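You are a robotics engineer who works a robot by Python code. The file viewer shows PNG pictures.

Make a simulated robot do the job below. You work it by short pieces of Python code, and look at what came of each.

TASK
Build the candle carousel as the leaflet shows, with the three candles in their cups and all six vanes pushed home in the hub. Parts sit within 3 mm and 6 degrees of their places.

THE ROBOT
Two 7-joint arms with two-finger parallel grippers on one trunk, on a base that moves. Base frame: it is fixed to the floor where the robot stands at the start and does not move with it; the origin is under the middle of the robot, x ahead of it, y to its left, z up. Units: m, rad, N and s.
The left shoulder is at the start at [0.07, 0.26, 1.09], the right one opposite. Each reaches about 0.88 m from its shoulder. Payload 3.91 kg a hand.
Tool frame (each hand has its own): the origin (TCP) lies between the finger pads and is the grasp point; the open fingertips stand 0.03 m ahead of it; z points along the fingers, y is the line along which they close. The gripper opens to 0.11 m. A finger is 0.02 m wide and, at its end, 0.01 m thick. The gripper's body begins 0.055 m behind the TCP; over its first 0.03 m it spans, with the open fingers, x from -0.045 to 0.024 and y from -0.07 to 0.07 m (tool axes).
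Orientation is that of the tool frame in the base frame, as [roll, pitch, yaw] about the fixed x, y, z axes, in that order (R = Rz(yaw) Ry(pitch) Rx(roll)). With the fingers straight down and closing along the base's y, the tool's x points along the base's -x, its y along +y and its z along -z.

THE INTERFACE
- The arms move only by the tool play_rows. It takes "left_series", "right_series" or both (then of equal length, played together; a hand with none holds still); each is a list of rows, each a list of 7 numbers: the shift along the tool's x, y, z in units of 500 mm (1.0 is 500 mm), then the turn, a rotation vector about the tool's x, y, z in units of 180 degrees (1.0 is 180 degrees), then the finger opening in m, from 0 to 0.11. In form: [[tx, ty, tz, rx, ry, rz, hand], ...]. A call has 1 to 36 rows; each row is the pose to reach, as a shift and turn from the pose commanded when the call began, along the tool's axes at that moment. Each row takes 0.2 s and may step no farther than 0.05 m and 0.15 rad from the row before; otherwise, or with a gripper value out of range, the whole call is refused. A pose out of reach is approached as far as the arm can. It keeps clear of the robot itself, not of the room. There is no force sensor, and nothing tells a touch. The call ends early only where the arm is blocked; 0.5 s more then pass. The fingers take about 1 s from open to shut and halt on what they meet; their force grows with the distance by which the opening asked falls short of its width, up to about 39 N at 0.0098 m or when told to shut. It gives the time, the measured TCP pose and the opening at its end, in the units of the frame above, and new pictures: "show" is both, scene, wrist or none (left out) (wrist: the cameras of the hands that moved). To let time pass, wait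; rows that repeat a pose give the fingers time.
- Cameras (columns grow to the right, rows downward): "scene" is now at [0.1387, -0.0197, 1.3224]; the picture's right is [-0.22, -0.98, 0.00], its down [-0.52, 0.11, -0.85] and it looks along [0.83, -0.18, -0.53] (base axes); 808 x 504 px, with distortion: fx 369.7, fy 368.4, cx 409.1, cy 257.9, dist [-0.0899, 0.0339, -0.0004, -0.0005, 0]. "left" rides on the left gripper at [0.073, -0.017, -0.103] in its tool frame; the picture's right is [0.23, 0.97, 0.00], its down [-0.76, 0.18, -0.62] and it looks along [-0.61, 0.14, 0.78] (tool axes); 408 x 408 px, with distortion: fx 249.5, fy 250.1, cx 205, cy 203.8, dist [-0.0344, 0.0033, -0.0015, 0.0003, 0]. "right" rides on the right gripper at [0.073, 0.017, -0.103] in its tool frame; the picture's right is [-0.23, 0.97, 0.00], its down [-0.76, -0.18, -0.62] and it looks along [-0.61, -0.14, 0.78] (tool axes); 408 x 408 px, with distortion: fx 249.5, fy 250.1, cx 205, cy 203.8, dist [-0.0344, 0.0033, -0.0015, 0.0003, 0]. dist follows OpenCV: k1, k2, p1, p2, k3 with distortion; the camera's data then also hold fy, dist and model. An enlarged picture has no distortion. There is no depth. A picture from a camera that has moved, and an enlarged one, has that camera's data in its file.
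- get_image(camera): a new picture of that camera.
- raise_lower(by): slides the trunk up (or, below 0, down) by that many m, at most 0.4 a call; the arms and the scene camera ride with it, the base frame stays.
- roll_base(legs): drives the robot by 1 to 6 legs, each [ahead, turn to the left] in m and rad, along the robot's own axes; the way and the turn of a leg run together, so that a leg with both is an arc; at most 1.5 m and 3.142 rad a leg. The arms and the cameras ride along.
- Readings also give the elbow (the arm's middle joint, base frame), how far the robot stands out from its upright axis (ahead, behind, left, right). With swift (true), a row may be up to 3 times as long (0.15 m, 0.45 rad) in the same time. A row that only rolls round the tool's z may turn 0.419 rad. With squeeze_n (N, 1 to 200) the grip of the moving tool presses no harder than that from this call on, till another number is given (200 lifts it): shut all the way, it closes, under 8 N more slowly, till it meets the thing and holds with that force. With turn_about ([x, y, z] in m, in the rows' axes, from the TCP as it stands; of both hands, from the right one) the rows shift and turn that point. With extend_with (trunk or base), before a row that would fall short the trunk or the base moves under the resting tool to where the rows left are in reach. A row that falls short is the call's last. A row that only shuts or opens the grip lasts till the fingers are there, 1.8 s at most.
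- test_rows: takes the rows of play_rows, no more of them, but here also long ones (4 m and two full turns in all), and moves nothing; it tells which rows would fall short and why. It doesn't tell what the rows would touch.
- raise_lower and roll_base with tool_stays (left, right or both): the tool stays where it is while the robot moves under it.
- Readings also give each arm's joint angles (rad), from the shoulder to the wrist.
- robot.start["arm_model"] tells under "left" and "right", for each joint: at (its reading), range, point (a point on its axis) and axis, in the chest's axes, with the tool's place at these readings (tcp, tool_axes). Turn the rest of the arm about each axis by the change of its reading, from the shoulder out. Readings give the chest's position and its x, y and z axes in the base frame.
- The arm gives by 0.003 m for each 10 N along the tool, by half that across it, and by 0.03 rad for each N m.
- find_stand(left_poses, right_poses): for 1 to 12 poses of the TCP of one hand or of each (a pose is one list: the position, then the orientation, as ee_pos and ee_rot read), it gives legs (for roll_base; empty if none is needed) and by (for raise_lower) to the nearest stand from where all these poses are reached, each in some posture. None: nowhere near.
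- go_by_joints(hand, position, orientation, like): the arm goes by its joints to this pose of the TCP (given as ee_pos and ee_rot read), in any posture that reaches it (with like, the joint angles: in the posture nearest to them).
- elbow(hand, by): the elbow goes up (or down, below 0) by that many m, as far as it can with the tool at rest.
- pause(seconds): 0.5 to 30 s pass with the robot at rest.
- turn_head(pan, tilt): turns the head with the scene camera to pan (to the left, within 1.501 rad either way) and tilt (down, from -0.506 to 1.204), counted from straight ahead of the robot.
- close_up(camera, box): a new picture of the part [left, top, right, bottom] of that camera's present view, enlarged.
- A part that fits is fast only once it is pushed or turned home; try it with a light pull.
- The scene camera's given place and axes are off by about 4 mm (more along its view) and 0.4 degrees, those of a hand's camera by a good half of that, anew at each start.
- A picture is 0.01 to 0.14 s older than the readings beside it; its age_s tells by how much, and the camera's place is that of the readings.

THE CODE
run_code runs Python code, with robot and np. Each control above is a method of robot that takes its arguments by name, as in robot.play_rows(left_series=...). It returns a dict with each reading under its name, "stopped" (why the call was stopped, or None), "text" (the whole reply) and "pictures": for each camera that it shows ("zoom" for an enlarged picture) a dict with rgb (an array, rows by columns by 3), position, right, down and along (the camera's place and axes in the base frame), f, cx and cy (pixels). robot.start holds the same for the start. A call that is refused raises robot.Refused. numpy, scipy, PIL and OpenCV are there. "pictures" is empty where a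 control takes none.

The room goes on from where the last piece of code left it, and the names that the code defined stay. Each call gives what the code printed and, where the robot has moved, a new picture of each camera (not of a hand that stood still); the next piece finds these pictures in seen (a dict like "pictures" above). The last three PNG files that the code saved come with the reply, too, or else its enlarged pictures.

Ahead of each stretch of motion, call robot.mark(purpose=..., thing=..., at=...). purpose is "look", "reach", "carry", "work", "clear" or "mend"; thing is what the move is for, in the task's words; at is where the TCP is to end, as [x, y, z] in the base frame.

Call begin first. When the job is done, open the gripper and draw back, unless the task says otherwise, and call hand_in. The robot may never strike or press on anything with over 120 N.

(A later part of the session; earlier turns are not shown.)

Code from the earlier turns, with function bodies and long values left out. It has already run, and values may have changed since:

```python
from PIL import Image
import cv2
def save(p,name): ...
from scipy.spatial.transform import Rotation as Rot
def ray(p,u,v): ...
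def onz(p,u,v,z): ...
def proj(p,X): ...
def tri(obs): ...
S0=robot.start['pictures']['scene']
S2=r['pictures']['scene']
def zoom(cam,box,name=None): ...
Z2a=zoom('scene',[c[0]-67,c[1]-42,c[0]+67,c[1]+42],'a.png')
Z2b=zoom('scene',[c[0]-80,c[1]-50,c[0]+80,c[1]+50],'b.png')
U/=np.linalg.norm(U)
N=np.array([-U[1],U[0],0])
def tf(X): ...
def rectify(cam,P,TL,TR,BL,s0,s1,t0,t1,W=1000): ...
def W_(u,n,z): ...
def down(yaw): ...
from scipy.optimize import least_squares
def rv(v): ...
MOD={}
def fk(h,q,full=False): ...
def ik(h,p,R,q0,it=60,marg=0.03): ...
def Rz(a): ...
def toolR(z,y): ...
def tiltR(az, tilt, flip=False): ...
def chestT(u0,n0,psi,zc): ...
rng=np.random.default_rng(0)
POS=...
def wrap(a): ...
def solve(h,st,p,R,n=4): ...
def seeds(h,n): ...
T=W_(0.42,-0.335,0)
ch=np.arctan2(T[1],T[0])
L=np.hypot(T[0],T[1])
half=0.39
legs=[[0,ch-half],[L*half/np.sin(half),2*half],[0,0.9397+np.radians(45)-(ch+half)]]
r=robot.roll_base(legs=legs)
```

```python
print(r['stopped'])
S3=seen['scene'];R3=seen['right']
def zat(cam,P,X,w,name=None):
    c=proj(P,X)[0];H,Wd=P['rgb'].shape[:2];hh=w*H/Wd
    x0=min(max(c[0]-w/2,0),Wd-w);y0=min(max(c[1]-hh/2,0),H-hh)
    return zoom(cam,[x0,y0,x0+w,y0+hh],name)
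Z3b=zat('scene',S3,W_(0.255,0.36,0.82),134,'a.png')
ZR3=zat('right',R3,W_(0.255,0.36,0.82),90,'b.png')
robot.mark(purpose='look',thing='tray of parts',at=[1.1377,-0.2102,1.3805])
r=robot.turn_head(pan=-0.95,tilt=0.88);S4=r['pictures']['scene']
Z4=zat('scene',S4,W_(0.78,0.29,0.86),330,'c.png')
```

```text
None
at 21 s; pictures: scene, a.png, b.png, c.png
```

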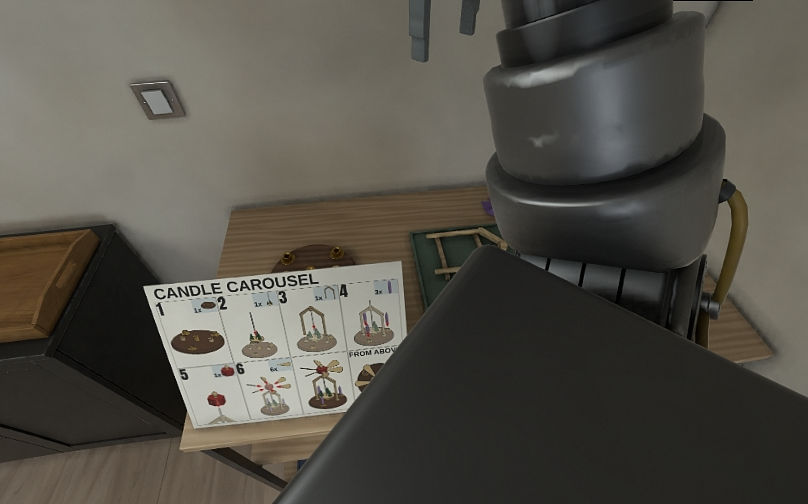

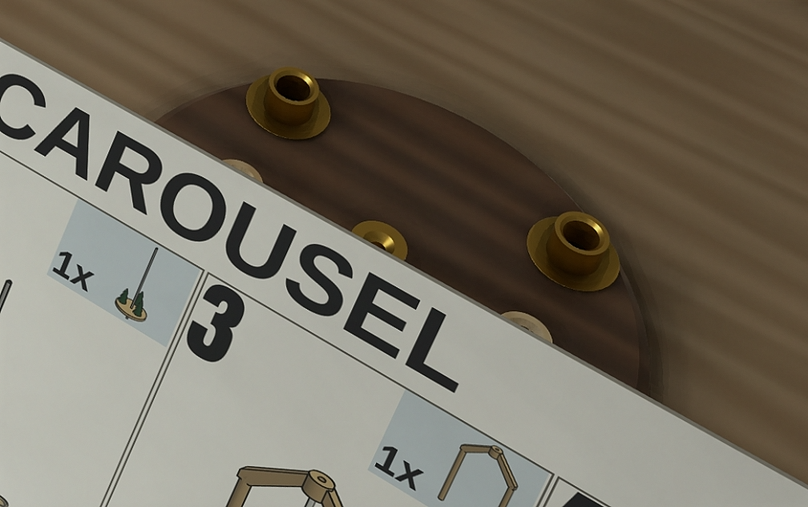

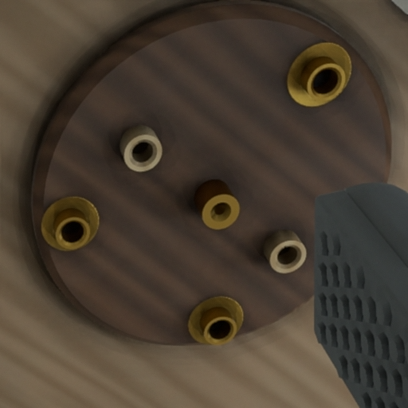

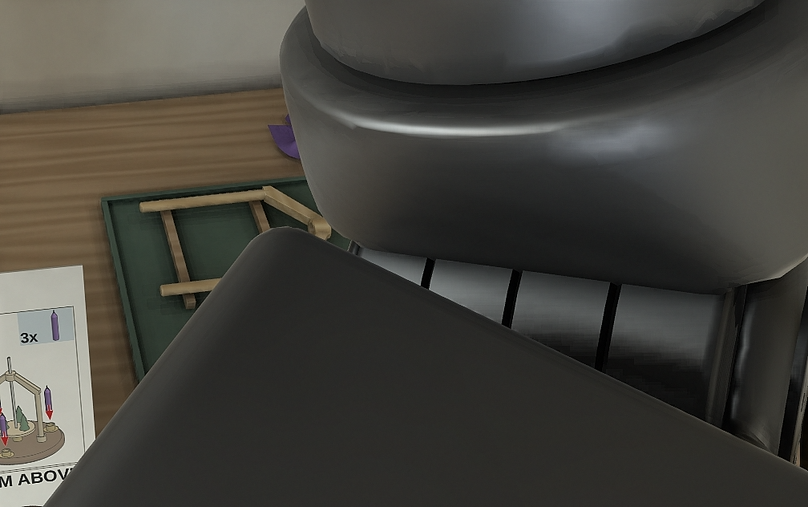

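```python
F={'ctr':[(Z2a,426,202),(Z3b,381,245),(ZR3,220,211)],'cA':[(Z2a,245,251),(Z3b,294,86),(ZR3,218,329)],'cB':[(Z2a,394,107),(Z3b,582,233),(ZR3,73,231)],'s1':[(Z2a,355,290),(ZR3,288,255)],'s2':[(Z2a,493,143),(ZR3,143,152)]}
for k in F:
    X,e=tri(F[k]);print(k,X,tf(X),e)
print(tf(onz(ZR3,326,81,0.82)))
def big(p,s=2): return cv2.resize(p['rgb'],None,fx=s,fy=s,interpolation=cv2.INTER_CUBIC)
Fa=zoom('right',[70,165,138,233]);Fb=zoom('right',[288,120,356,188])
Image.fromarray(np.hstack([big(Fa),big(Fb)])).save('a.png')
ZR3t=zoom('right',[0,0,240,240]);Image.fromarray(big(ZR3t)).save('b.png')
print({k:v for k,v in Fa.items() if k!='rgb'})
print({k:v for k,v in R3.items() if k!='rgb'})
```

```text
ctr [0.9483 0.0095 0.8337] [0.2506 0.3545 0.8337] [0.0052, 0.0057, 0.001]
cA [0.9357 0.0987 0.8238] [0.1878 0.4191 0.8238] [0.0055, 0.0061, 0.0007]
cB [1.0365 0.0228 0.8236] [0.314  0.4173 0.8236] [0.0055, 0.0049, 0.0007]
s1 [0.9    0.0471 0.8297] [0.1895 0.3564 0.8297] [0.0021, 0.0021]
s2 [ 0.9975 -0.0255  0.8296] [0.3109 0.3553 0.8296] [0.0028, 0.0028]
[0.2458 0.2648 0.82  ]
{'position': array([ 1.133 , -0.2862,  1.4836]), 'right': array([-0.9979,  0.0653,  0.0003]), 'down': array([0.0513, 0.7803, 0.6233]), 'along': array([ 0.0405,  0.622 , -0.782 ]), 'f': 1467.0, 'cx': 803.1, 'cy': 231.5, 'age_s': 0.09}
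{'position': array([ 1.1329, -0.2866,  1.4837]), 'right': array([-0.9979,  0.0656,  0.0001]), 'down': array([0.0513, 0.7802, 0.6235]), 'along': array([ 0.0407,  0.6222, -0.7818]), 'f': 249.5, 'cx': 205.0, 'cy': 203.8, 'fy': 250.1, 'dist': array([-0.0344,  0.0033, -0.0015,  0.0003,  0.    ]), 'model': 'radial', 'age_s': 0.094}
at 21 s; pictures: a.png, b.png
```

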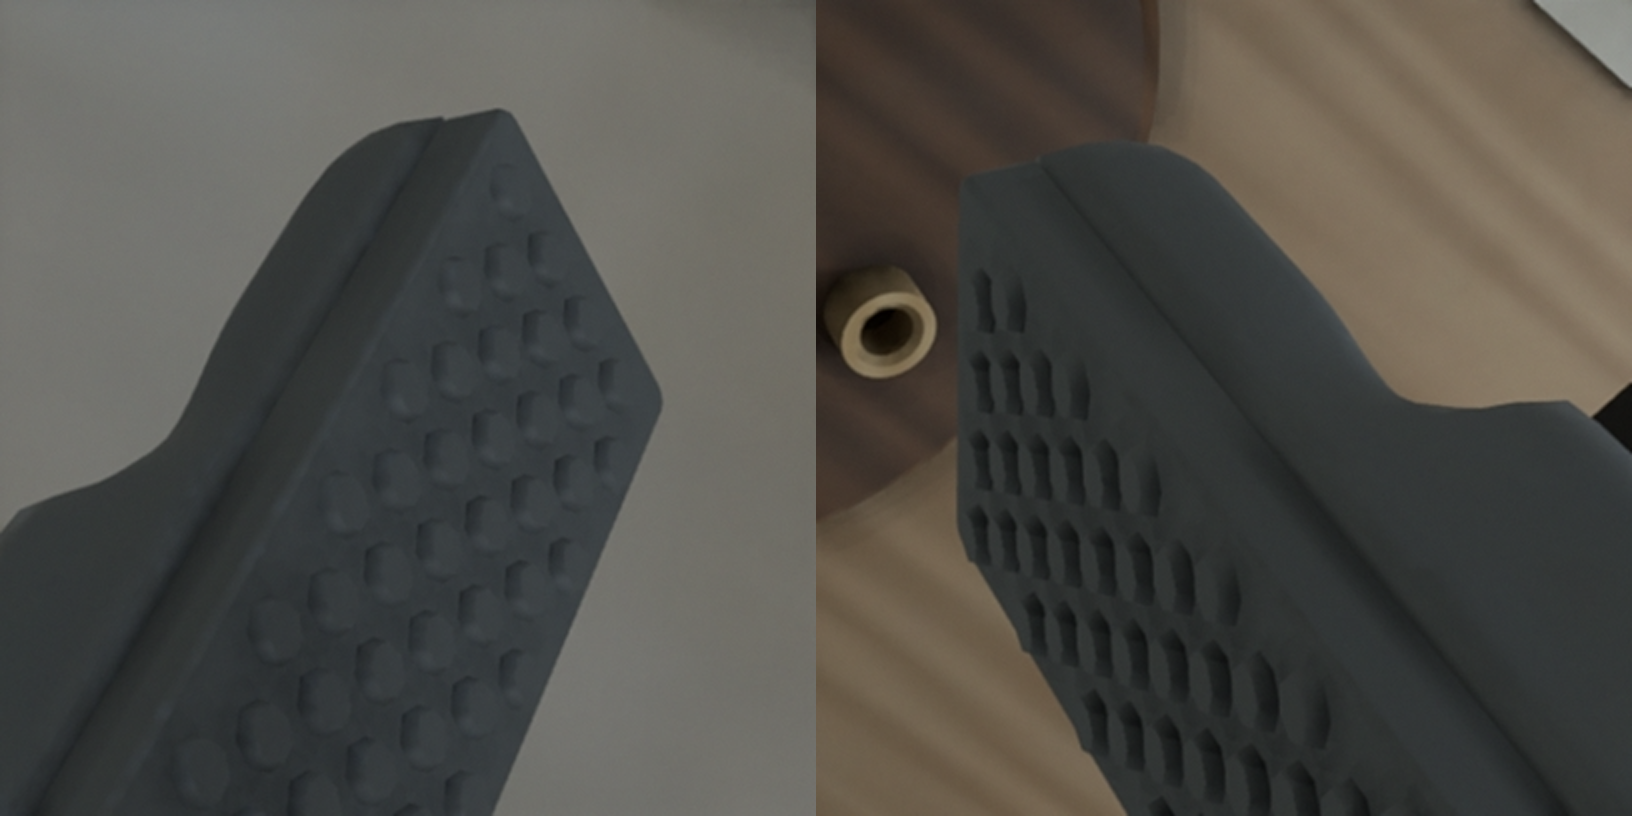

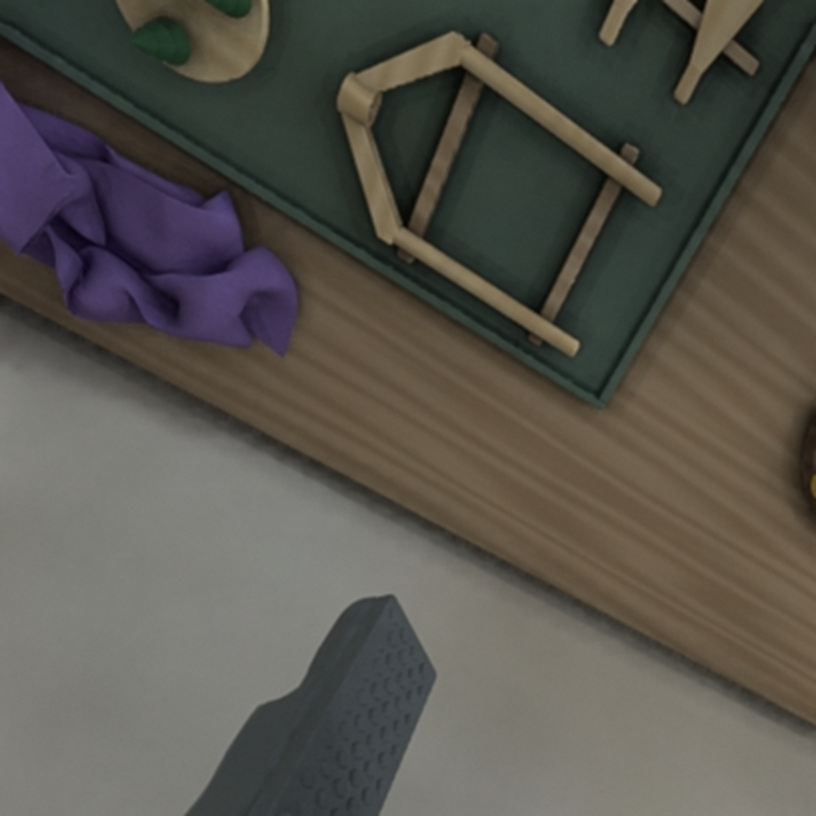

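```python
def pose(r,h): return np.array(r[h+'_ee_pos'],float),Rot.from_euler('xyz',r[h+'_ee_rot']).as_matrix()
def camRT(p): return np.array(p['position'],float),np.stack([p['right'],p['down'],p['along']],1)
CAM={}
for h_ in ('left','right'):
    p,R=pose(robot.start,h_);c,Rc=camRT(robot.start['pictures'][h_]);CAM[h_]=(R.T@(c-p),Rot.from_matrix(R.T@Rc).as_matrix());print(h_,CAM[h_])
def intool(P,h):
    Q=dict(P);c,Rc=CAM[h];Q.update(position=c,right=Rc[:,0],down=Rc[:,1],along=Rc[:,2]);return Q
def onplane(P,u,v,p0,n):
    o,d=ray(P,u,v);return o+d*((np.array(p0)-o)@n)/(d@np.array(n))
FING=[(Fa,(507/2,104/2),(0.01,-0.055,0.03)),(Fa,(666/2,400/2),(-0.01,-0.055,0.03)),(Fb,((959-816)/2,179/2),(0.01,0.055,0.03)),(Fb,((956-816)/2,535/2),(-0.01,0.055,0.03))]
for P,q,X in FING:
    Q=intool(P,'right');print(X,onplane(Q,*q,X,[0,1,0]),onplane(Q,*q,X,[0,0,1]),proj(Q,X)[0],q)
```

```text
left (array([ 0.073, -0.017, -0.104]), array([[ 0.2267, -0.7603, -0.6088],
       [ 0.974 ,  0.1781,  0.1402],
       [ 0.0018, -0.6248,  0.7808]]))
right (array([ 0.0725,  0.0176, -0.1041]), array([[-0.2271, -0.7602, -0.6086],
       [ 0.9739, -0.1783, -0.1408],
       [-0.0015, -0.6247,  0.7809]]))
(0.01, -0.055, 0.03) [ 0.0079 -0.055   0.0247] [ 0.0052 -0.058   0.03  ] [259.302    8.2006] (253.5, 52.0)
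(-0.01, -0.055, 0.03) [-0.0115 -0.055   0.0244] [-0.0151 -0.0581  0.03  ] [339.7437 159.7411] (333.0, 200.0)
(0.01, 0.055, 0.03) [0.0085 0.055  0.0225] [0.0047 0.0572 0.03  ] [47.8219 42.7219] (71.5, 89.5)
(-0.01, 0.055, 0.03) [-0.0105  0.055   0.0226] [-0.0153  0.0572  0.03  ] [ 48.5731 227.6609] (70.0, 267.5)
at 21 s; pictures: none, as the robot has not moved
```

```python
RT=np.stack([U,N,[0,0,1.]],1)   # table -> base
def TP(p): return W_(*p)
ST={'r':r}
def chest():
    r=ST['r'];return np.array(r['chest position']),Rot.from_matrix(np.array(r['chest axes']).T).as_matrix()
def ikw(h,p,R,q0=None,n=8,ch=None):
    c,Rc=ch or chest();pl=Rc.T@(np.array(p)-c);Rl=Rc.T@R;out=[]
    for s in ([q0] if q0 is not None else seeds(h,n)):
        q,e=ik(h,pl,Rl,s,it=80)
        if e<1e-3:
            q[6]=wrap(q[6]);out.append(q)
    return out
def armpts(h,q,ch=None):
    c,Rc=ch or chest();p,R,pts,_=fk(h,q,True);return np.array([tf(c+Rc@x) for x in list(pts[[1,3,4,5]])+[p]])
def eul(R): return list(Rot.from_matrix(R).as_euler('xyz'))
CMD={h:pose(r,h) for h in ('left','right')};WID={'left':0.11,'right':0.11}
def sync(r,hs=('left','right')):
    ST['r']=r
    for h in hs: CMD[h]=pose(r,h)
def cur(h): return pose(ST['r'],h)
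from scipy.interpolate import PchipInterpolator
from scipy.spatial.transform import Slerp
def path(start,wps,w0,vmax=0.04,amax=0.12,nmin=2,n=None):
    # wps: (p,R,width); smooth path through them with eased ends
    P=[start[0]]+[np.array(w[0],float) for w in wps];Rs=[start[1]]+[w[1] for w in wps];Ws=[w0]
    for w in wps: Ws.append(Ws[-1] if len(w)<3 or w[2] is None else w[2])
    d=[max(np.linalg.norm(P[i+1]-P[i])/vmax,Rot.from_matrix(Rs[i].T@Rs[i+1]).magnitude()/amax,1e-3) for i in range(len(wps))]
    s=np.r_[0,np.cumsum(d)];fp=PchipInterpolator(s,np.array(P));sl=Slerp(s,Rot.from_matrix(np.array(Rs)))
    m=n or max(nmin,int(np.ceil(s[-1]))+2)
    while True:
        k=np.arange(m)+0.5;v=np.minimum(1,np.minimum(k,m-k)/2.0+0.1);t=np.cumsum(v)/v.sum()*s[-1];t=np.minimum(t,s[-1])
        pp=fp(t);rr=sl(t).as_matrix();ww=np.interp(t,s,Ws)
        dp=np.linalg.norm(np.diff(np.vstack([P[0],pp]),axis=0),axis=1).max()
        ra=np.concatenate([[Rs[0]],rr]);da=max(Rot.from_matrix(ra[i].T@ra[i+1]).magnitude() for i in range(m))
        if dp<0.048 and da<0.143: break
        m+=1
    return list(zip(pp,rr,ww))
def torows(start,pl):
    p0,R0=start;return [[*map(float,R0.T@(p-p0)/0.5),*map(float,Rot.from_matrix(R0.T@R).as_rotvec()/np.pi),float(np.clip(w,0,0.11))] for p,R,w in pl]
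def report(r,hs):
    for h in hs:
        p,R=pose(r,h);e=RT.T@(p-CMD[h][0]);ea=RT.T@Rot.from_matrix(R@CMD[h][1].T).as_rotvec()
        print(h,'t=%.1f'%r['time'],'tcp',tf(p),'err mm',np.round(e*1000,1),'deg',np.round(np.degrees(ea),2),'w',r[h+'_width'],'q',np.round(r[h+'_joint angles'],2),'chest z',r['chest position'][2],'stopped',r['stopped'])
def play(pls,quiet=False,**kw):
    n=max(len(v) for v in pls.values())
    for h in pls: pls[h]=pls[h]+[pls[h][-1]]*(n-len(pls[h]))
    for i in range(0,n,36):
        r=robot.play_rows(**{h+'_series':torows(CMD[h],pls[h][i:i+36]) for h in pls},**kw);ST['r']=r
        for h in pls: p,R,w=pls[h][i:i+36][-1];CMD[h]=(p,R);WID[h]=w
        extra=[l for l in r['text'].split('\n') if not any(l.startswith(k) for k in ('time','left_','right_','trunk','robot x','stands','chest','head'))]
        if extra: print(extra)
        if r['stopped']: print('STOPPED',r['stopped']);break
    if not quiet: report(r,pls)
    return r
def move(h,wps,vmax=0.04,amax=0.12,nmin=2,n=None,**kw): return play({h:path(CMD[h],wps,WID[h],vmax,amax,nmin,n)},**kw)
def test(h,wps,vmax=0.04,amax=0.12):
    pl=path(CMD[h],wps,WID[h],vmax,amax);k=int(np.ceil(len(pl)/36));pl=pl[::-1][::k][::-1]
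    print(robot.test_rows(**{h+'_series':torows(CMD[h],pl)})['text'])
def grip(h,w,**kw): return play({h:[(CMD[h][0],CMD[h][1],w)]},**kw)
def TR_(az,tilt,flip=True): return RT@tiltR(az,tilt,flip)
for az,t in [(90,0),(90,10),(70,10),(110,10)]:
    for p in [(0.847,0.38,1.15),(0.847,0.38,1.02),(0.25,0.355,1.10),(0.25,0.355,1.04)]:
        o=ikw('right',TP(p),TR_(az,t));print(az,t,p,len(o),*[np.round(q,2) for q in o[:2]])
```

```text
90 0 (0.847, 0.38, 1.15) 8 [ 0.47  1.87 -0.77  1.12 -1.44  0.36 -1.38] [-0.44  2.25 -1.27  1.38  0.28  0.79 -0.38]
90 0 (0.847, 0.38, 1.02) 8 [ 0.72  1.73 -1.26  1.14 -1.13  0.33 -1.27] [-0.7   2.04 -1.03  1.31  0.25  0.61 -0.39]
90 0 (0.25, 0.355, 1.1) 8 [ 1.76  0.64 -1.89  1.24 -1.43  0.21 -0.19] [ 1.76  0.64 -1.88  1.24 -1.44  0.21 -0.19]
90 0 (0.25, 0.355, 1.04) 8 [ 1.58  0.65 -1.72  1.18 -1.44  0.06 -0.24] [ 1.6   0.64 -1.77  1.19 -1.41  0.09 -0.23]
90 10 (0.847, 0.38, 1.15) 7 [ 0.96  1.93 -1.07  1.34 -1.36  0.17 -1.28] [-0.19  2.26 -1.27  1.53  0.06  0.57 -0.56]
90 10 (0.847, 0.38, 1.02) 7 [ 0.79  1.86 -1.45  1.38 -0.81  0.23 -1.1 ] [-0.37  2.01 -1.14  1.45  0.07  0.38 -0.57]
90 10 (0.25, 0.355, 1.1) 7 [ 1.76  0.67 -1.85  1.41 -1.43 -0.01 -0.04] [ 1.78  0.67 -1.89  1.42 -1.4   0.01 -0.03]
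90 10 (0.25, 0.355, 1.04) 7 [ 1.56  0.68 -1.68  1.35 -1.44 -0.16 -0.1 ] [ 1.57  0.68 -1.7   1.36 -1.42 -0.15 -0.1 ]
70 10 (0.847, 0.38, 1.15) 7 [ 0.99  1.9  -1.05  1.34 -1.44  0.08 -0.92] [-0.04  2.23 -1.16  1.54 -0.29  0.52 -0.36]
70 10 (0.847, 0.38, 1.02) 8 [ 0.78  1.84 -1.41  1.39 -0.87  0.16 -0.74] [-0.19  1.97 -1.1   1.47 -0.22  0.33 -0.35]
70 10 (0.25, 0.355, 1.1) 8 [ 1.8   0.62 -1.95  1.37 -1.42  0.06  0.3 ] [ 1.8   0.62 -1.96  1.37 -1.42  0.07  0.31]
70 10 (0.25, 0.355, 1.04) 8 [ 1.61  0.63 -1.79  1.3  -1.43 -0.09  0.25] [ 1.62  0.63 -1.81  1.31 -1.42 -0.08  0.26]
110 10 (0.847, 0.38, 1.15) 7 [ 0.92  1.93 -1.07  1.29 -1.34  0.26 -1.66] [-0.39  2.26 -1.4   1.47  0.49  0.6  -0.69]
110 10 (0.847, 0.38, 1.02) 7 [ 0.79  1.86 -1.47  1.35 -0.78  0.32 -1.46] [-0.63  2.03 -1.16  1.39  0.43  0.41 -0.72]
110 10 (0.25, 0.355, 1.1) 7 [ 1.71  0.72 -1.74  1.44 -1.43 -0.05 -0.41] [ 1.72  0.72 -1.77  1.44 -1.42 -0.04 -0.41]
110 10 (0.25, 0.355, 1.04) 7 [ 1.51  0.73 -1.59  1.39 -1.43 -0.19 -0.47] [ 1.5   0.73 -1.57  1.38 -1.44 -0.19 -0.48]
at 21 s; pictures: none, as the robot has not moved
```

```python
p=TP((0.847,0.378,1.16));R=TR_(90,0)
o=ikw('right',p,R,q0=[0.8,1.8,-1.1,1.15,-1.3,0.3,-1.35]);print(o,armpts('right',o[0]))
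robot.mark(purpose='reach',thing='spindle with the trees',at=list(TP((0.847,0.38,1.025))))
r=robot.go_by_joints(hand='right',position=list(p),orientation=eul(R),like=list(o[0]))
ST['r']=r;CMD['right']=(p,R);report(r,['right']);print(r['text'])
```

```text
[array([ 0.4377,  1.8964, -0.7528,  1.1305, -1.4321,  0.39  , -1.3745])] [[ 0.5509 -0.1064  1.3385]
 [ 0.8227  0.1386  1.4395]
 [ 0.818   0.3721  1.4217]
 [ 0.8469  0.3778  1.35  ]
 [ 0.847   0.3779  1.16  ]]
right t=28.9 tcp [0.848  0.3789 1.1601] err mm [1.  0.9 0.1] deg [-0.17  0.26 -0.1 ] w 0.11 q [ 0.4   1.9  -0.75  1.13 -1.41  0.42 -1.37] chest z 1.3386 stopped None
time: 28.9
left_ee_pos: [0.3131, -0.1836, 1.3334]
left_ee_rot: [3.14, 0.0, -1.407]
left_width: 0.1102
left_joint angles: [2.398, 0.501, -2.108, 1.627, -1.47, 0.696, 2.531]
left_elbow: [0.2096, -0.4097, 1.5818]
right_ee_pos: [1.445, -0.3233, 1.1601]
right_ee_rot: [-3.137, 0.003, 0.938]
right_width: 0.11
right_joint angles: [0.401, 1.902, -0.749, 1.127, -1.412, 0.417, -1.37]
right_elbow: [1.281, -0.5019, 1.4395]
trunk travel left (down, up): [-0.848, 0.092]
robot x, y, heading: [0.6765, -0.652, 1.731]
stands out: [0.574, 0.284, 0.499, 0.905]
chest position: [0.6739, -0.651, 1.3386]
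chest axes: [[-0.163, 0.9866, -0.0002], [-0.9866, -0.163, 0.0004], [0.0003, 0.0003, 1.0]]
head pan, tilt: [-0.949, 0.878]
at 29 s; pictures: scene, right
```

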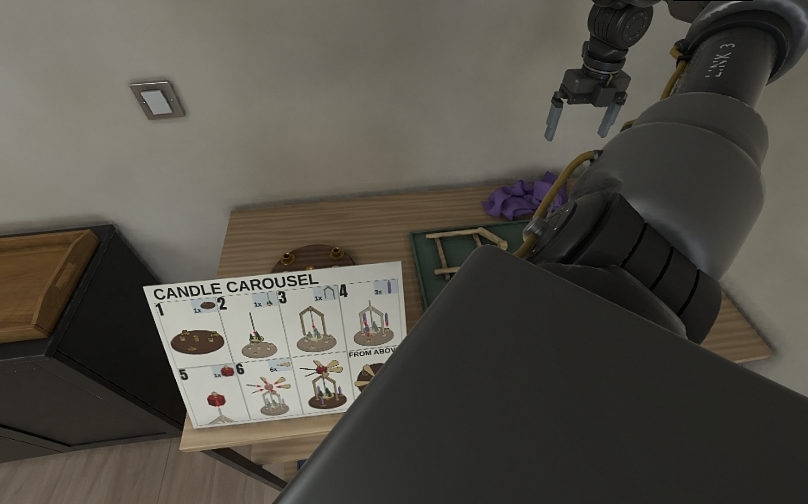

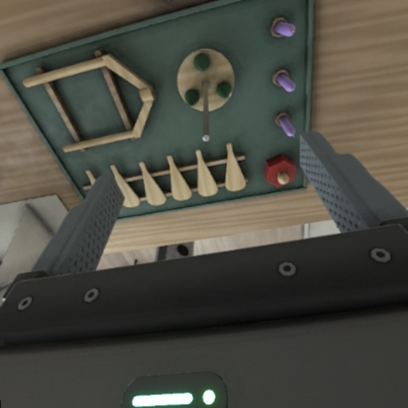

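```python
R5=seen['right']
def sheet(ps,name,s=2,cols=2,grid=True):
    ims=[]
    for p in ps:
        im=big(p,s).copy()
        if grid:
            H,Wd=im.shape[:2]
            for k in range(0,Wd,100): cv2.line(im,(k,0),(k,8),(255,255,0),1)
            for k in range(0,H,100): cv2.line(im,(0,k),(8,k),(255,255,0),1)
        ims.append(im)
    while len(ims)%cols: ims.append(np.zeros_like(ims[0]))
    Image.fromarray(np.vstack([np.hstack(ims[i:i+cols]) for i in range(0,len(ims),cols)])).save(name)
A5=[zoom('right',b) for b in ([155,42,257,144],[225,10,355,140],[15,35,165,185],[140,125,310,295])]
sheet(A5[:2],'a.png');sheet(A5[2:],'b.png')
```

```text
at 29 s; pictures: a.png, b.png
```

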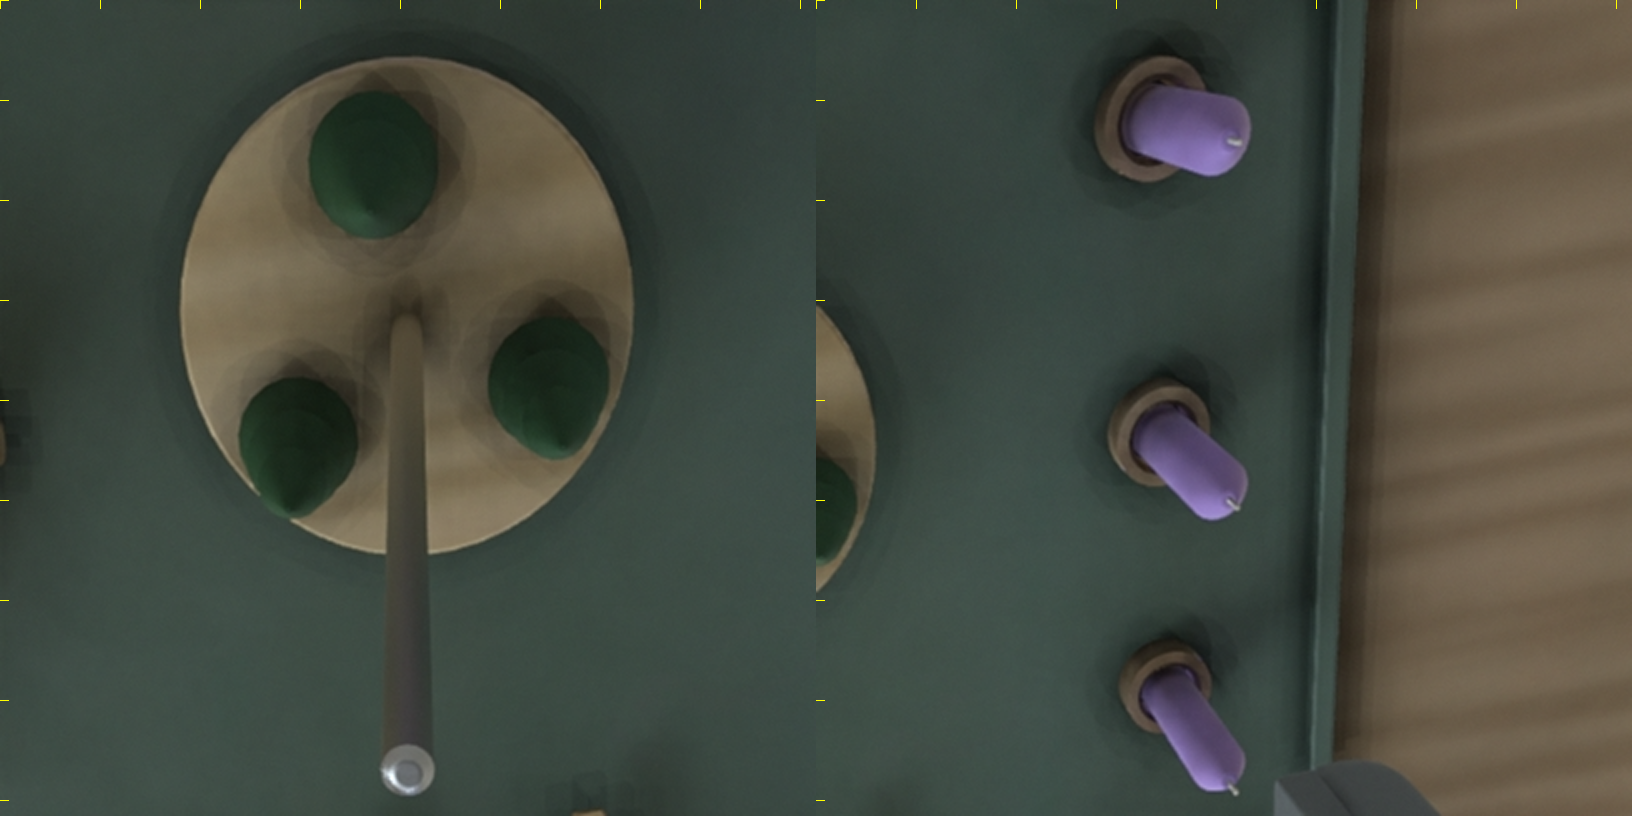

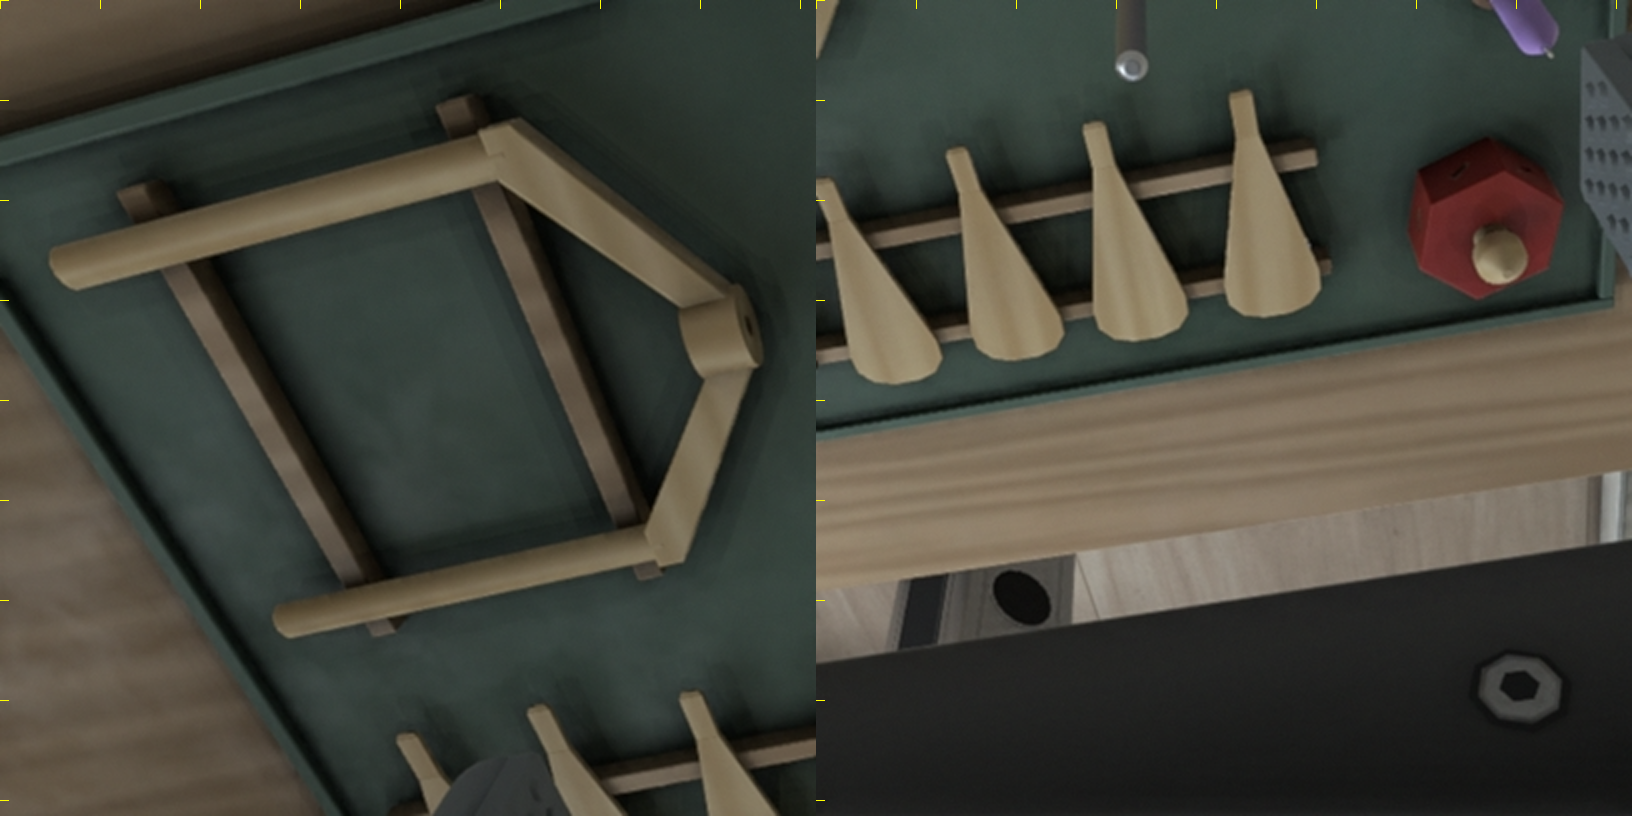

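```python
def T2(name,*obs):
    X,e=tri(obs);print(name,tf(X),e);return X
def h2(P,u,v,off=0): return (P,(u-off)/2-0.25,v/2-0.25)
top=T2('top',h2(A5[0],408,773),(S0,412,125),(S2,438.5,140))
ft=T2('disc',h2(A5[0],407,330),(Z2b,283,188))
T2('armcornerBack',h2(A5[2],479,131),h2(ZR3t,390,243))
T2('footB',h2(A5[2],60,268),h2(ZR3t,575,349))
T2('footF',h2(A5[2],280,621),h2(ZR3t,657,199))
T2('rail',h2(A5[2],117,192),h2(ZR3t,537,348))
T2('v6tip',h2(A5[2],407,736),h2(ZR3t,680,102))
T2('v5tip',h2(A5[2],538,708),h2(ZR3t,606,43))
T2('wick1',h2(A5[1],1235,793,816),(Z2b,452,104))
T2('wick2',h2(A5[1],1237,508,816),(Z2b,373,87))
T2('wick3',h2(A5[1],1240,143,816),(Z2b,296,71))
T2('knob',h2(A5[3],1504,271,816),(Z2b,563,163))
T2('v1tip',h2(A5[3],1241,92,816),(Z2b,426,242))
T2('ringtop',h2(A5[2],749,325),h2(ZR3t,340,92))
for z in (1.035,1.04,1.045): print(tf(onz(*h2(A5[0],408,773),z)))
for z in (0.82,0.83): print(tf(onz(*h2(A5[0],407,330),z)), np.linalg.norm(onz(*h2(A5[0],181,310),z)-onz(*h2(A5[0],633,310),z)))
print(np.linalg.norm(onz(*h2(A5[0],382,770),1.038)-onz(*h2(A5[0],435,770),1.038)))
```

```text
top [0.8369 0.3709 1.0463] [0.0127, 0.0065, 0.0064]
disc [0.839  0.3679 0.8457] [0.0083, 0.0083]
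armcornerBack [0.6994 0.4324 0.8394] [0.0017, 0.0017]
footB [0.5571 0.4283 0.8345] [0.0015, 0.0015]
footF [0.5547 0.3099 0.8346] [0.0016, 0.0016]
rail [0.5827 0.4434 0.8291] [0.0031, 0.0031]
v6tip [0.5703 0.2549 0.8297] [0.0026, 0.0026]
v5tip [0.6251 0.2545 0.8296] [0.0024, 0.0024]
wick1 [0.9559 0.2726 0.8935] [0.0084, 0.0084]
wick2 [0.9577 0.3418 0.8916] [0.0087, 0.0087]
wick3 [0.96   0.4119 0.8886] [0.0092, 0.0092]
knob [0.9441 0.1728 0.8699] [0.0072, 0.0072]
v1tip [0.8556 0.2488 0.8213] [0.0087, 0.0087]
ringtop [0.755  0.3666 0.84  ] [0.0017, 0.0017]
[0.841  0.3536 1.035 ]
[0.8415 0.3558 1.04  ]
[0.842 0.358 1.045]
[0.8415 0.3547 0.82  ] 0.0932131160211951
[0.842  0.3569 0.83  ] 0.09110278964534721
0.006395348497937404
at 29 s; pictures: none, as the robot has not moved
```

```python
r=move('right',[(TP((0.841,0.357,1.075)),TR_(90,0),0.04)],vmax=0.03)
def snap(h):
    P=robot.get_image(camera=h)['pictures'][h];return P
R6=snap('right')
A6=[zat('right',R6,TP((0.841,0.356,0.825)),110),zat('right',R6,TP((0.841,0.356,1.045)),136),zat('right',R6,TP((0.96,0.34,0.86)),170),zat('right',R6,TP((0.66,0.37,0.83)),180)]
sheet(A6[:2],'a.png');sheet(A6[2:],'b.png')
```

```text
["right joints allow a turn about the tool's z of: [4.189, -2.967]"]
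right t=30.4 tcp [0.8393 0.3581 1.0757] err mm [-1.7  1.1  0.7] deg [-0.23  0.03  0.02] w 0.0407 q [ 0.52  1.9  -1.1   1.35 -1.09  0.39 -1.15] chest z 1.3375 stopped None
at 30 s; pictures: scene, right, a.png, b.png
```

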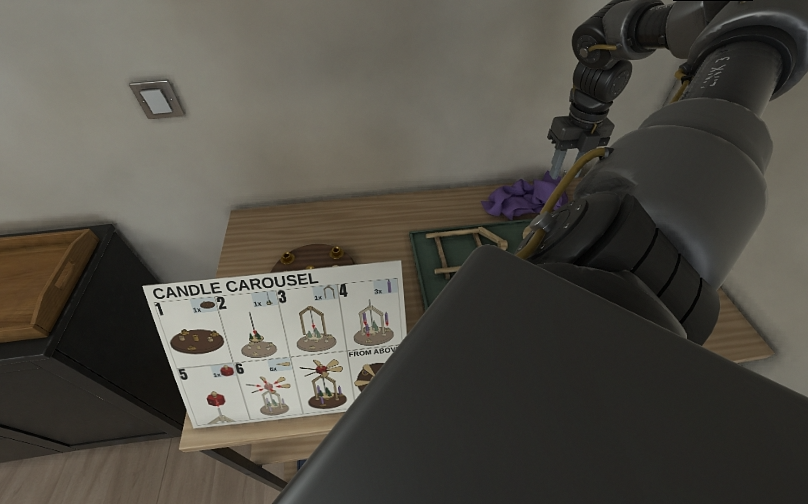

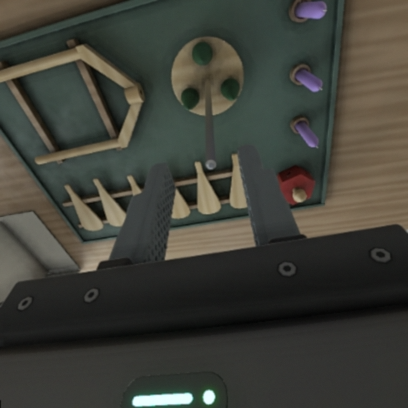

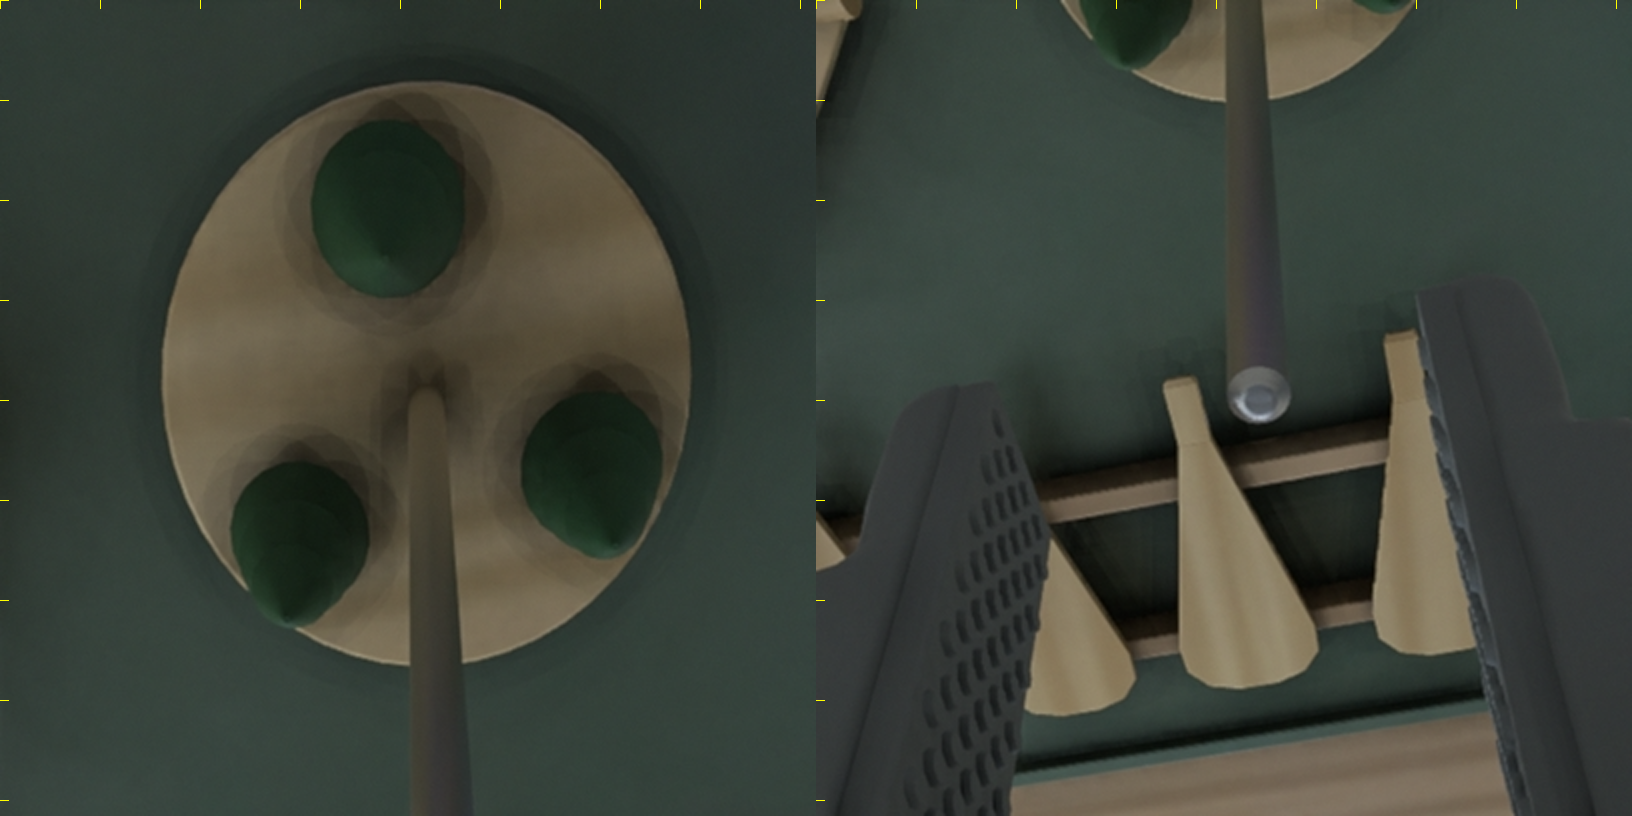

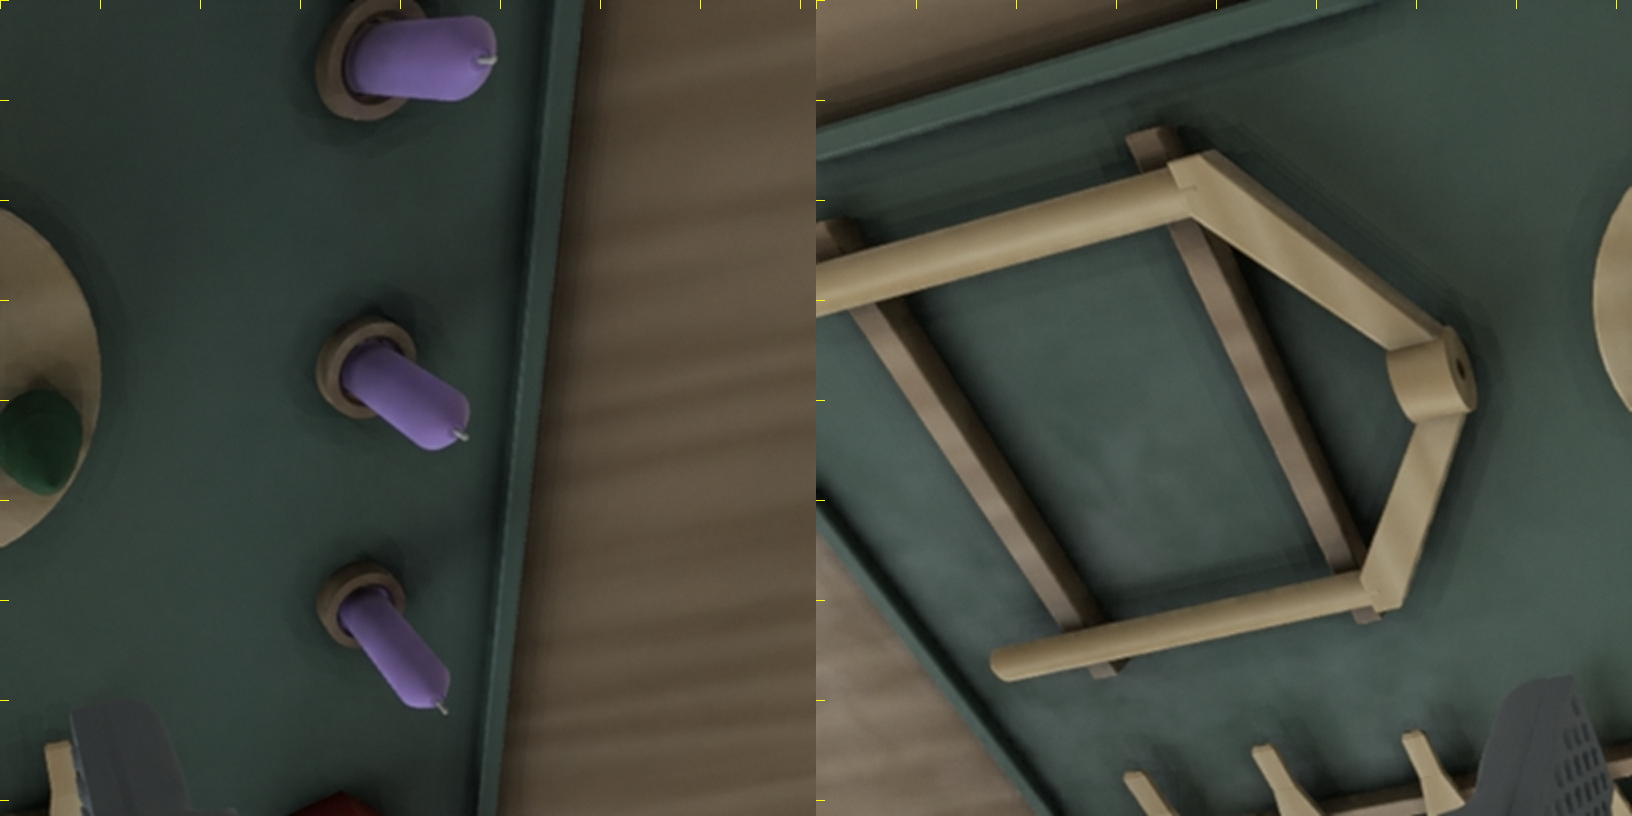

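```python
OBS={}  # name -> list of (view id, P,u,v)
def ob(name,vid,o): OBS.setdefault(name,[]).append((vid,)+tuple(o))
def o1(P,u,v): return (P,u,v)
for nm,l in {
'top':[(5,h2(A5[0],408,773)),(6,h2(A6[1],1259,398,816))],
'disc':[(5,h2(A5[0],407,330)),(6,h2(A6[0],427,405))],
'tree1':[(5,h2(A5[0],372,218)),(6,h2(A6[0],385,256))],
'tree2':[(5,h2(A5[0],293,514)),(6,h2(A6[0],289,623))],
'acB':[(5,h2(A5[2],479,131)),(3,h2(ZR3t,390,243)),(6,h2(A6[3],1167,163,816))],
'acB2':[(5,h2(A5[2],513,123)),(6,h2(A6[3],1205,154,816))],
'acF':[(5,h2(A5[2],661,564)),(3,h2(ZR3t,455,32)),(6,h2(A6[3],1378,611,816))],
'footB':[(5,h2(A5[2],60,268)),(3,h2(ZR3t,575,349))],
'footF':[(5,h2(A5[2],280,621)),(3,h2(ZR3t,657,199)),(6,h2(A6[3],998,665,816))],
'v6':[(5,h2(A5[2],407,736)),(3,h2(ZR3t,680,102)),(6,h2(A6[3],1134,774,816))],
'v5':[(5,h2(A5[2],538,708)),(3,h2(ZR3t,606,43)),(6,h2(A6[3],1262,748,816))],
'v4':[(5,h2(A5[2],691,694)),(6,h2(A6[3],1413,734,816))],
'v2':[(5,h2(A5[3],1094,125,816)),(6,h2(A6[1],1179,381,816))],
'v1':[(5,h2(A5[3],1241,93,816)),(6,h2(A6[1],1400,335,816))],
'w1':[(5,h2(A5[1],1235,793,816)),(6,h2(A6[2],445,711))],
'w2':[(5,h2(A5[1],1237,508,816)),(6,h2(A6[2],465,437))],
'w3':[(5,h2(A5[1],1239,143,816)),(6,h2(A6[2],493,61))],
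'ring':[(5,h2(A5[2],749,325)),(6,h2(A6[3],1461,370,816))]}.items():
    for vid,o in l: ob(nm,vid,o)
FOB=[(Fa,507/2,104/2,1,-1,0.11),(Fa,666/2,400/2,-1,-1,0.11),(Fb,(959-816)/2,179/2,1,1,0.11),(Fb,(956-816)/2,535/2,-1,1,0.11),
(*h2(A6[1],994,380,816),1,-1,0.04),(*h2(A6[1],1053,528,816),-1,-1,0.04),(*h2(A6[1],1416,292,816),1,1,0.04)]
def corr(P,x,dv=None):
    # x: shift and turn in the camera's own axes
    Q=dict(P);c,Rc=camRT(P);Rc=Rot.from_matrix(Rc).as_matrix()
    c=c+Rc@x[:3];Rc=Rc@rv(x[3:6])
    if dv is not None: c=c+dv[:3];Rc=rv(dv[3:])@Rc
    Q.update(position=c,right=Rc[:,0],down=Rc[:,1],along=Rc[:,2]);return Q
def BA(OBS,FOB,h='right',verbose=True):
    names=list(OBS);vids=sorted({o[0] for k in OBS for o in OBS[k]},key=str)
    X0=np.array([tri([o[1:] for o in OBS[k]])[0] for k in names])
    def res(x):
        cx=x[:6];fz,fw,fd=x[6:9];dv=x[9:9+6*len(vids)].reshape(-1,6);X=x[9+6*len(vids):].reshape(-1,3);out=[]
        for k,Xk in zip(names,X):
            for vid,P,u,v in OBS[k]: out+=list((proj(corr(P,cx,dv[vids.index(vid)]),Xk)[0]-[u,v])/0.8)
        for P,u,v,sx,sy,w in FOB: out+=list((proj(corr(intool(P,h),cx),[sx*fw,sy*(w/2+fd),fz])[0]-[u,v])/2.0)
        out+=list(cx[:3]/0.002)+list(cx[3:]/0.004)+[(fz-0.028)/0.004,(fw-0.01)/0.001,fd/0.0007]+list((dv[:,:3]/0.0005).ravel())+list((dv[:,3:]/0.001).ravel())
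        return np.array(out)
    s=least_squares(res,np.r_[np.zeros(6),0.026,0.01,0,np.zeros(6*len(vids)),X0.ravel()],x_scale=0.001,loss='soft_l1',f_scale=1.5)
    x=s.x;sd=np.sqrt(np.diag(np.linalg.inv(s.jac.T@s.jac)));X=x[9+6*len(vids):].reshape(-1,3);sX=sd[9+6*len(vids):].reshape(-1,3)
    print('cam mm',x[:3]*1e3,'+-',sd[:3]*1e3,'deg',np.degrees(x[3:6]),'+-',np.degrees(sd[3:6]),'finger',x[6:9],'cost',s.cost,len(s.fun))
    if verbose:
        for k,a,b in zip(names,X,sX): print(k,tf(a),np.round(b*1e3,1))
    return x[:6],dict(zip(names,X)),x[6:9]
CX={};CX['right'],PT,FG=BA(OBS,FOB)
```

```text
cam mm [-1.0646 -2.0991 -0.9048] +- [0.5476 1.365  1.6487] deg [ 0.0813  0.1446 -0.123 ] +- [0.1228 0.1815 0.1002] finger [0.0263 0.0097 0.0007] cost 22.72828444707646 123
top [0.8444 0.3661 1.0571] [1.4 1.2 3.8]
disc [0.8454 0.37   0.8761] [ 5.2  4.7 31.4]
tree1 [0.8464 0.399  0.9343] [ 1.7  1.3 12.1]
tree2 [0.8204 0.3519 0.9052] [ 7.3  4.3 26.3]
acB [0.7004 0.433  0.8367] [1.  0.8 4.2]
acB2 [0.7092 0.4325 0.8322] [2.6 1.7 7.9]
acF [0.7026 0.3028 0.8434] [1.3 0.9 3.9]
footB [0.5577 0.4285 0.8317] [1.6 1.1 4.3]
footF [0.5556 0.3094 0.8315] [1.8 0.8 4. ]
v6 [0.5718 0.2535 0.8261] [1.8 0.9 4. ]
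v5 [0.6267 0.2534 0.8261] [1.6 1.  4. ]
v4 [0.6862 0.2461 0.8266] [ 7.5  1.9 11.6]
v2 [0.8012 0.2441 0.8239] [ 6.8  5.3 16. ]
v1 [0.8612 0.2448 0.8248] [ 4.7  6.4 15.3]
w1 [0.9615 0.2698 0.8966] [1.1 3.8 6.3]
w2 [0.9623 0.3392 0.8971] [1.1 2.7 6.1]
w3 [0.9636 0.408  0.8959] [1.3 1.5 5.1]
ring [0.7539 0.3649 0.8267] [ 6.   0.7 17.8]
at 30 s; pictures: none, as the robot has not moved
```

```python
def C_(P,h='right'): return corr(P,CX[h])
r=move('right',[(TP((0.8445,0.365,1.04)),TR_(90,0),0.02)],vmax=0.02)
R7=snap('right')
A7=[zat('right',R7,TP((0.844,0.365,0.845)),130),zat('right',R7,TP((0.844,0.365,1.04)),100)]
sheet(A7,'a.png')
```

```text
["right joints allow a turn about the tool's z of: [4.363, -2.967]"]
right t=31.5 tcp [0.8453 0.3653 1.0383] err mm [ 0.8  0.3 -1.7] deg [ 0.06  0.03 -0.04] w 0.0202 q [ 0.52  1.83 -1.17  1.29 -1.01  0.38 -1.15] chest z 1.3375 stopped None
at 32 s; pictures: scene, right, a.png
```

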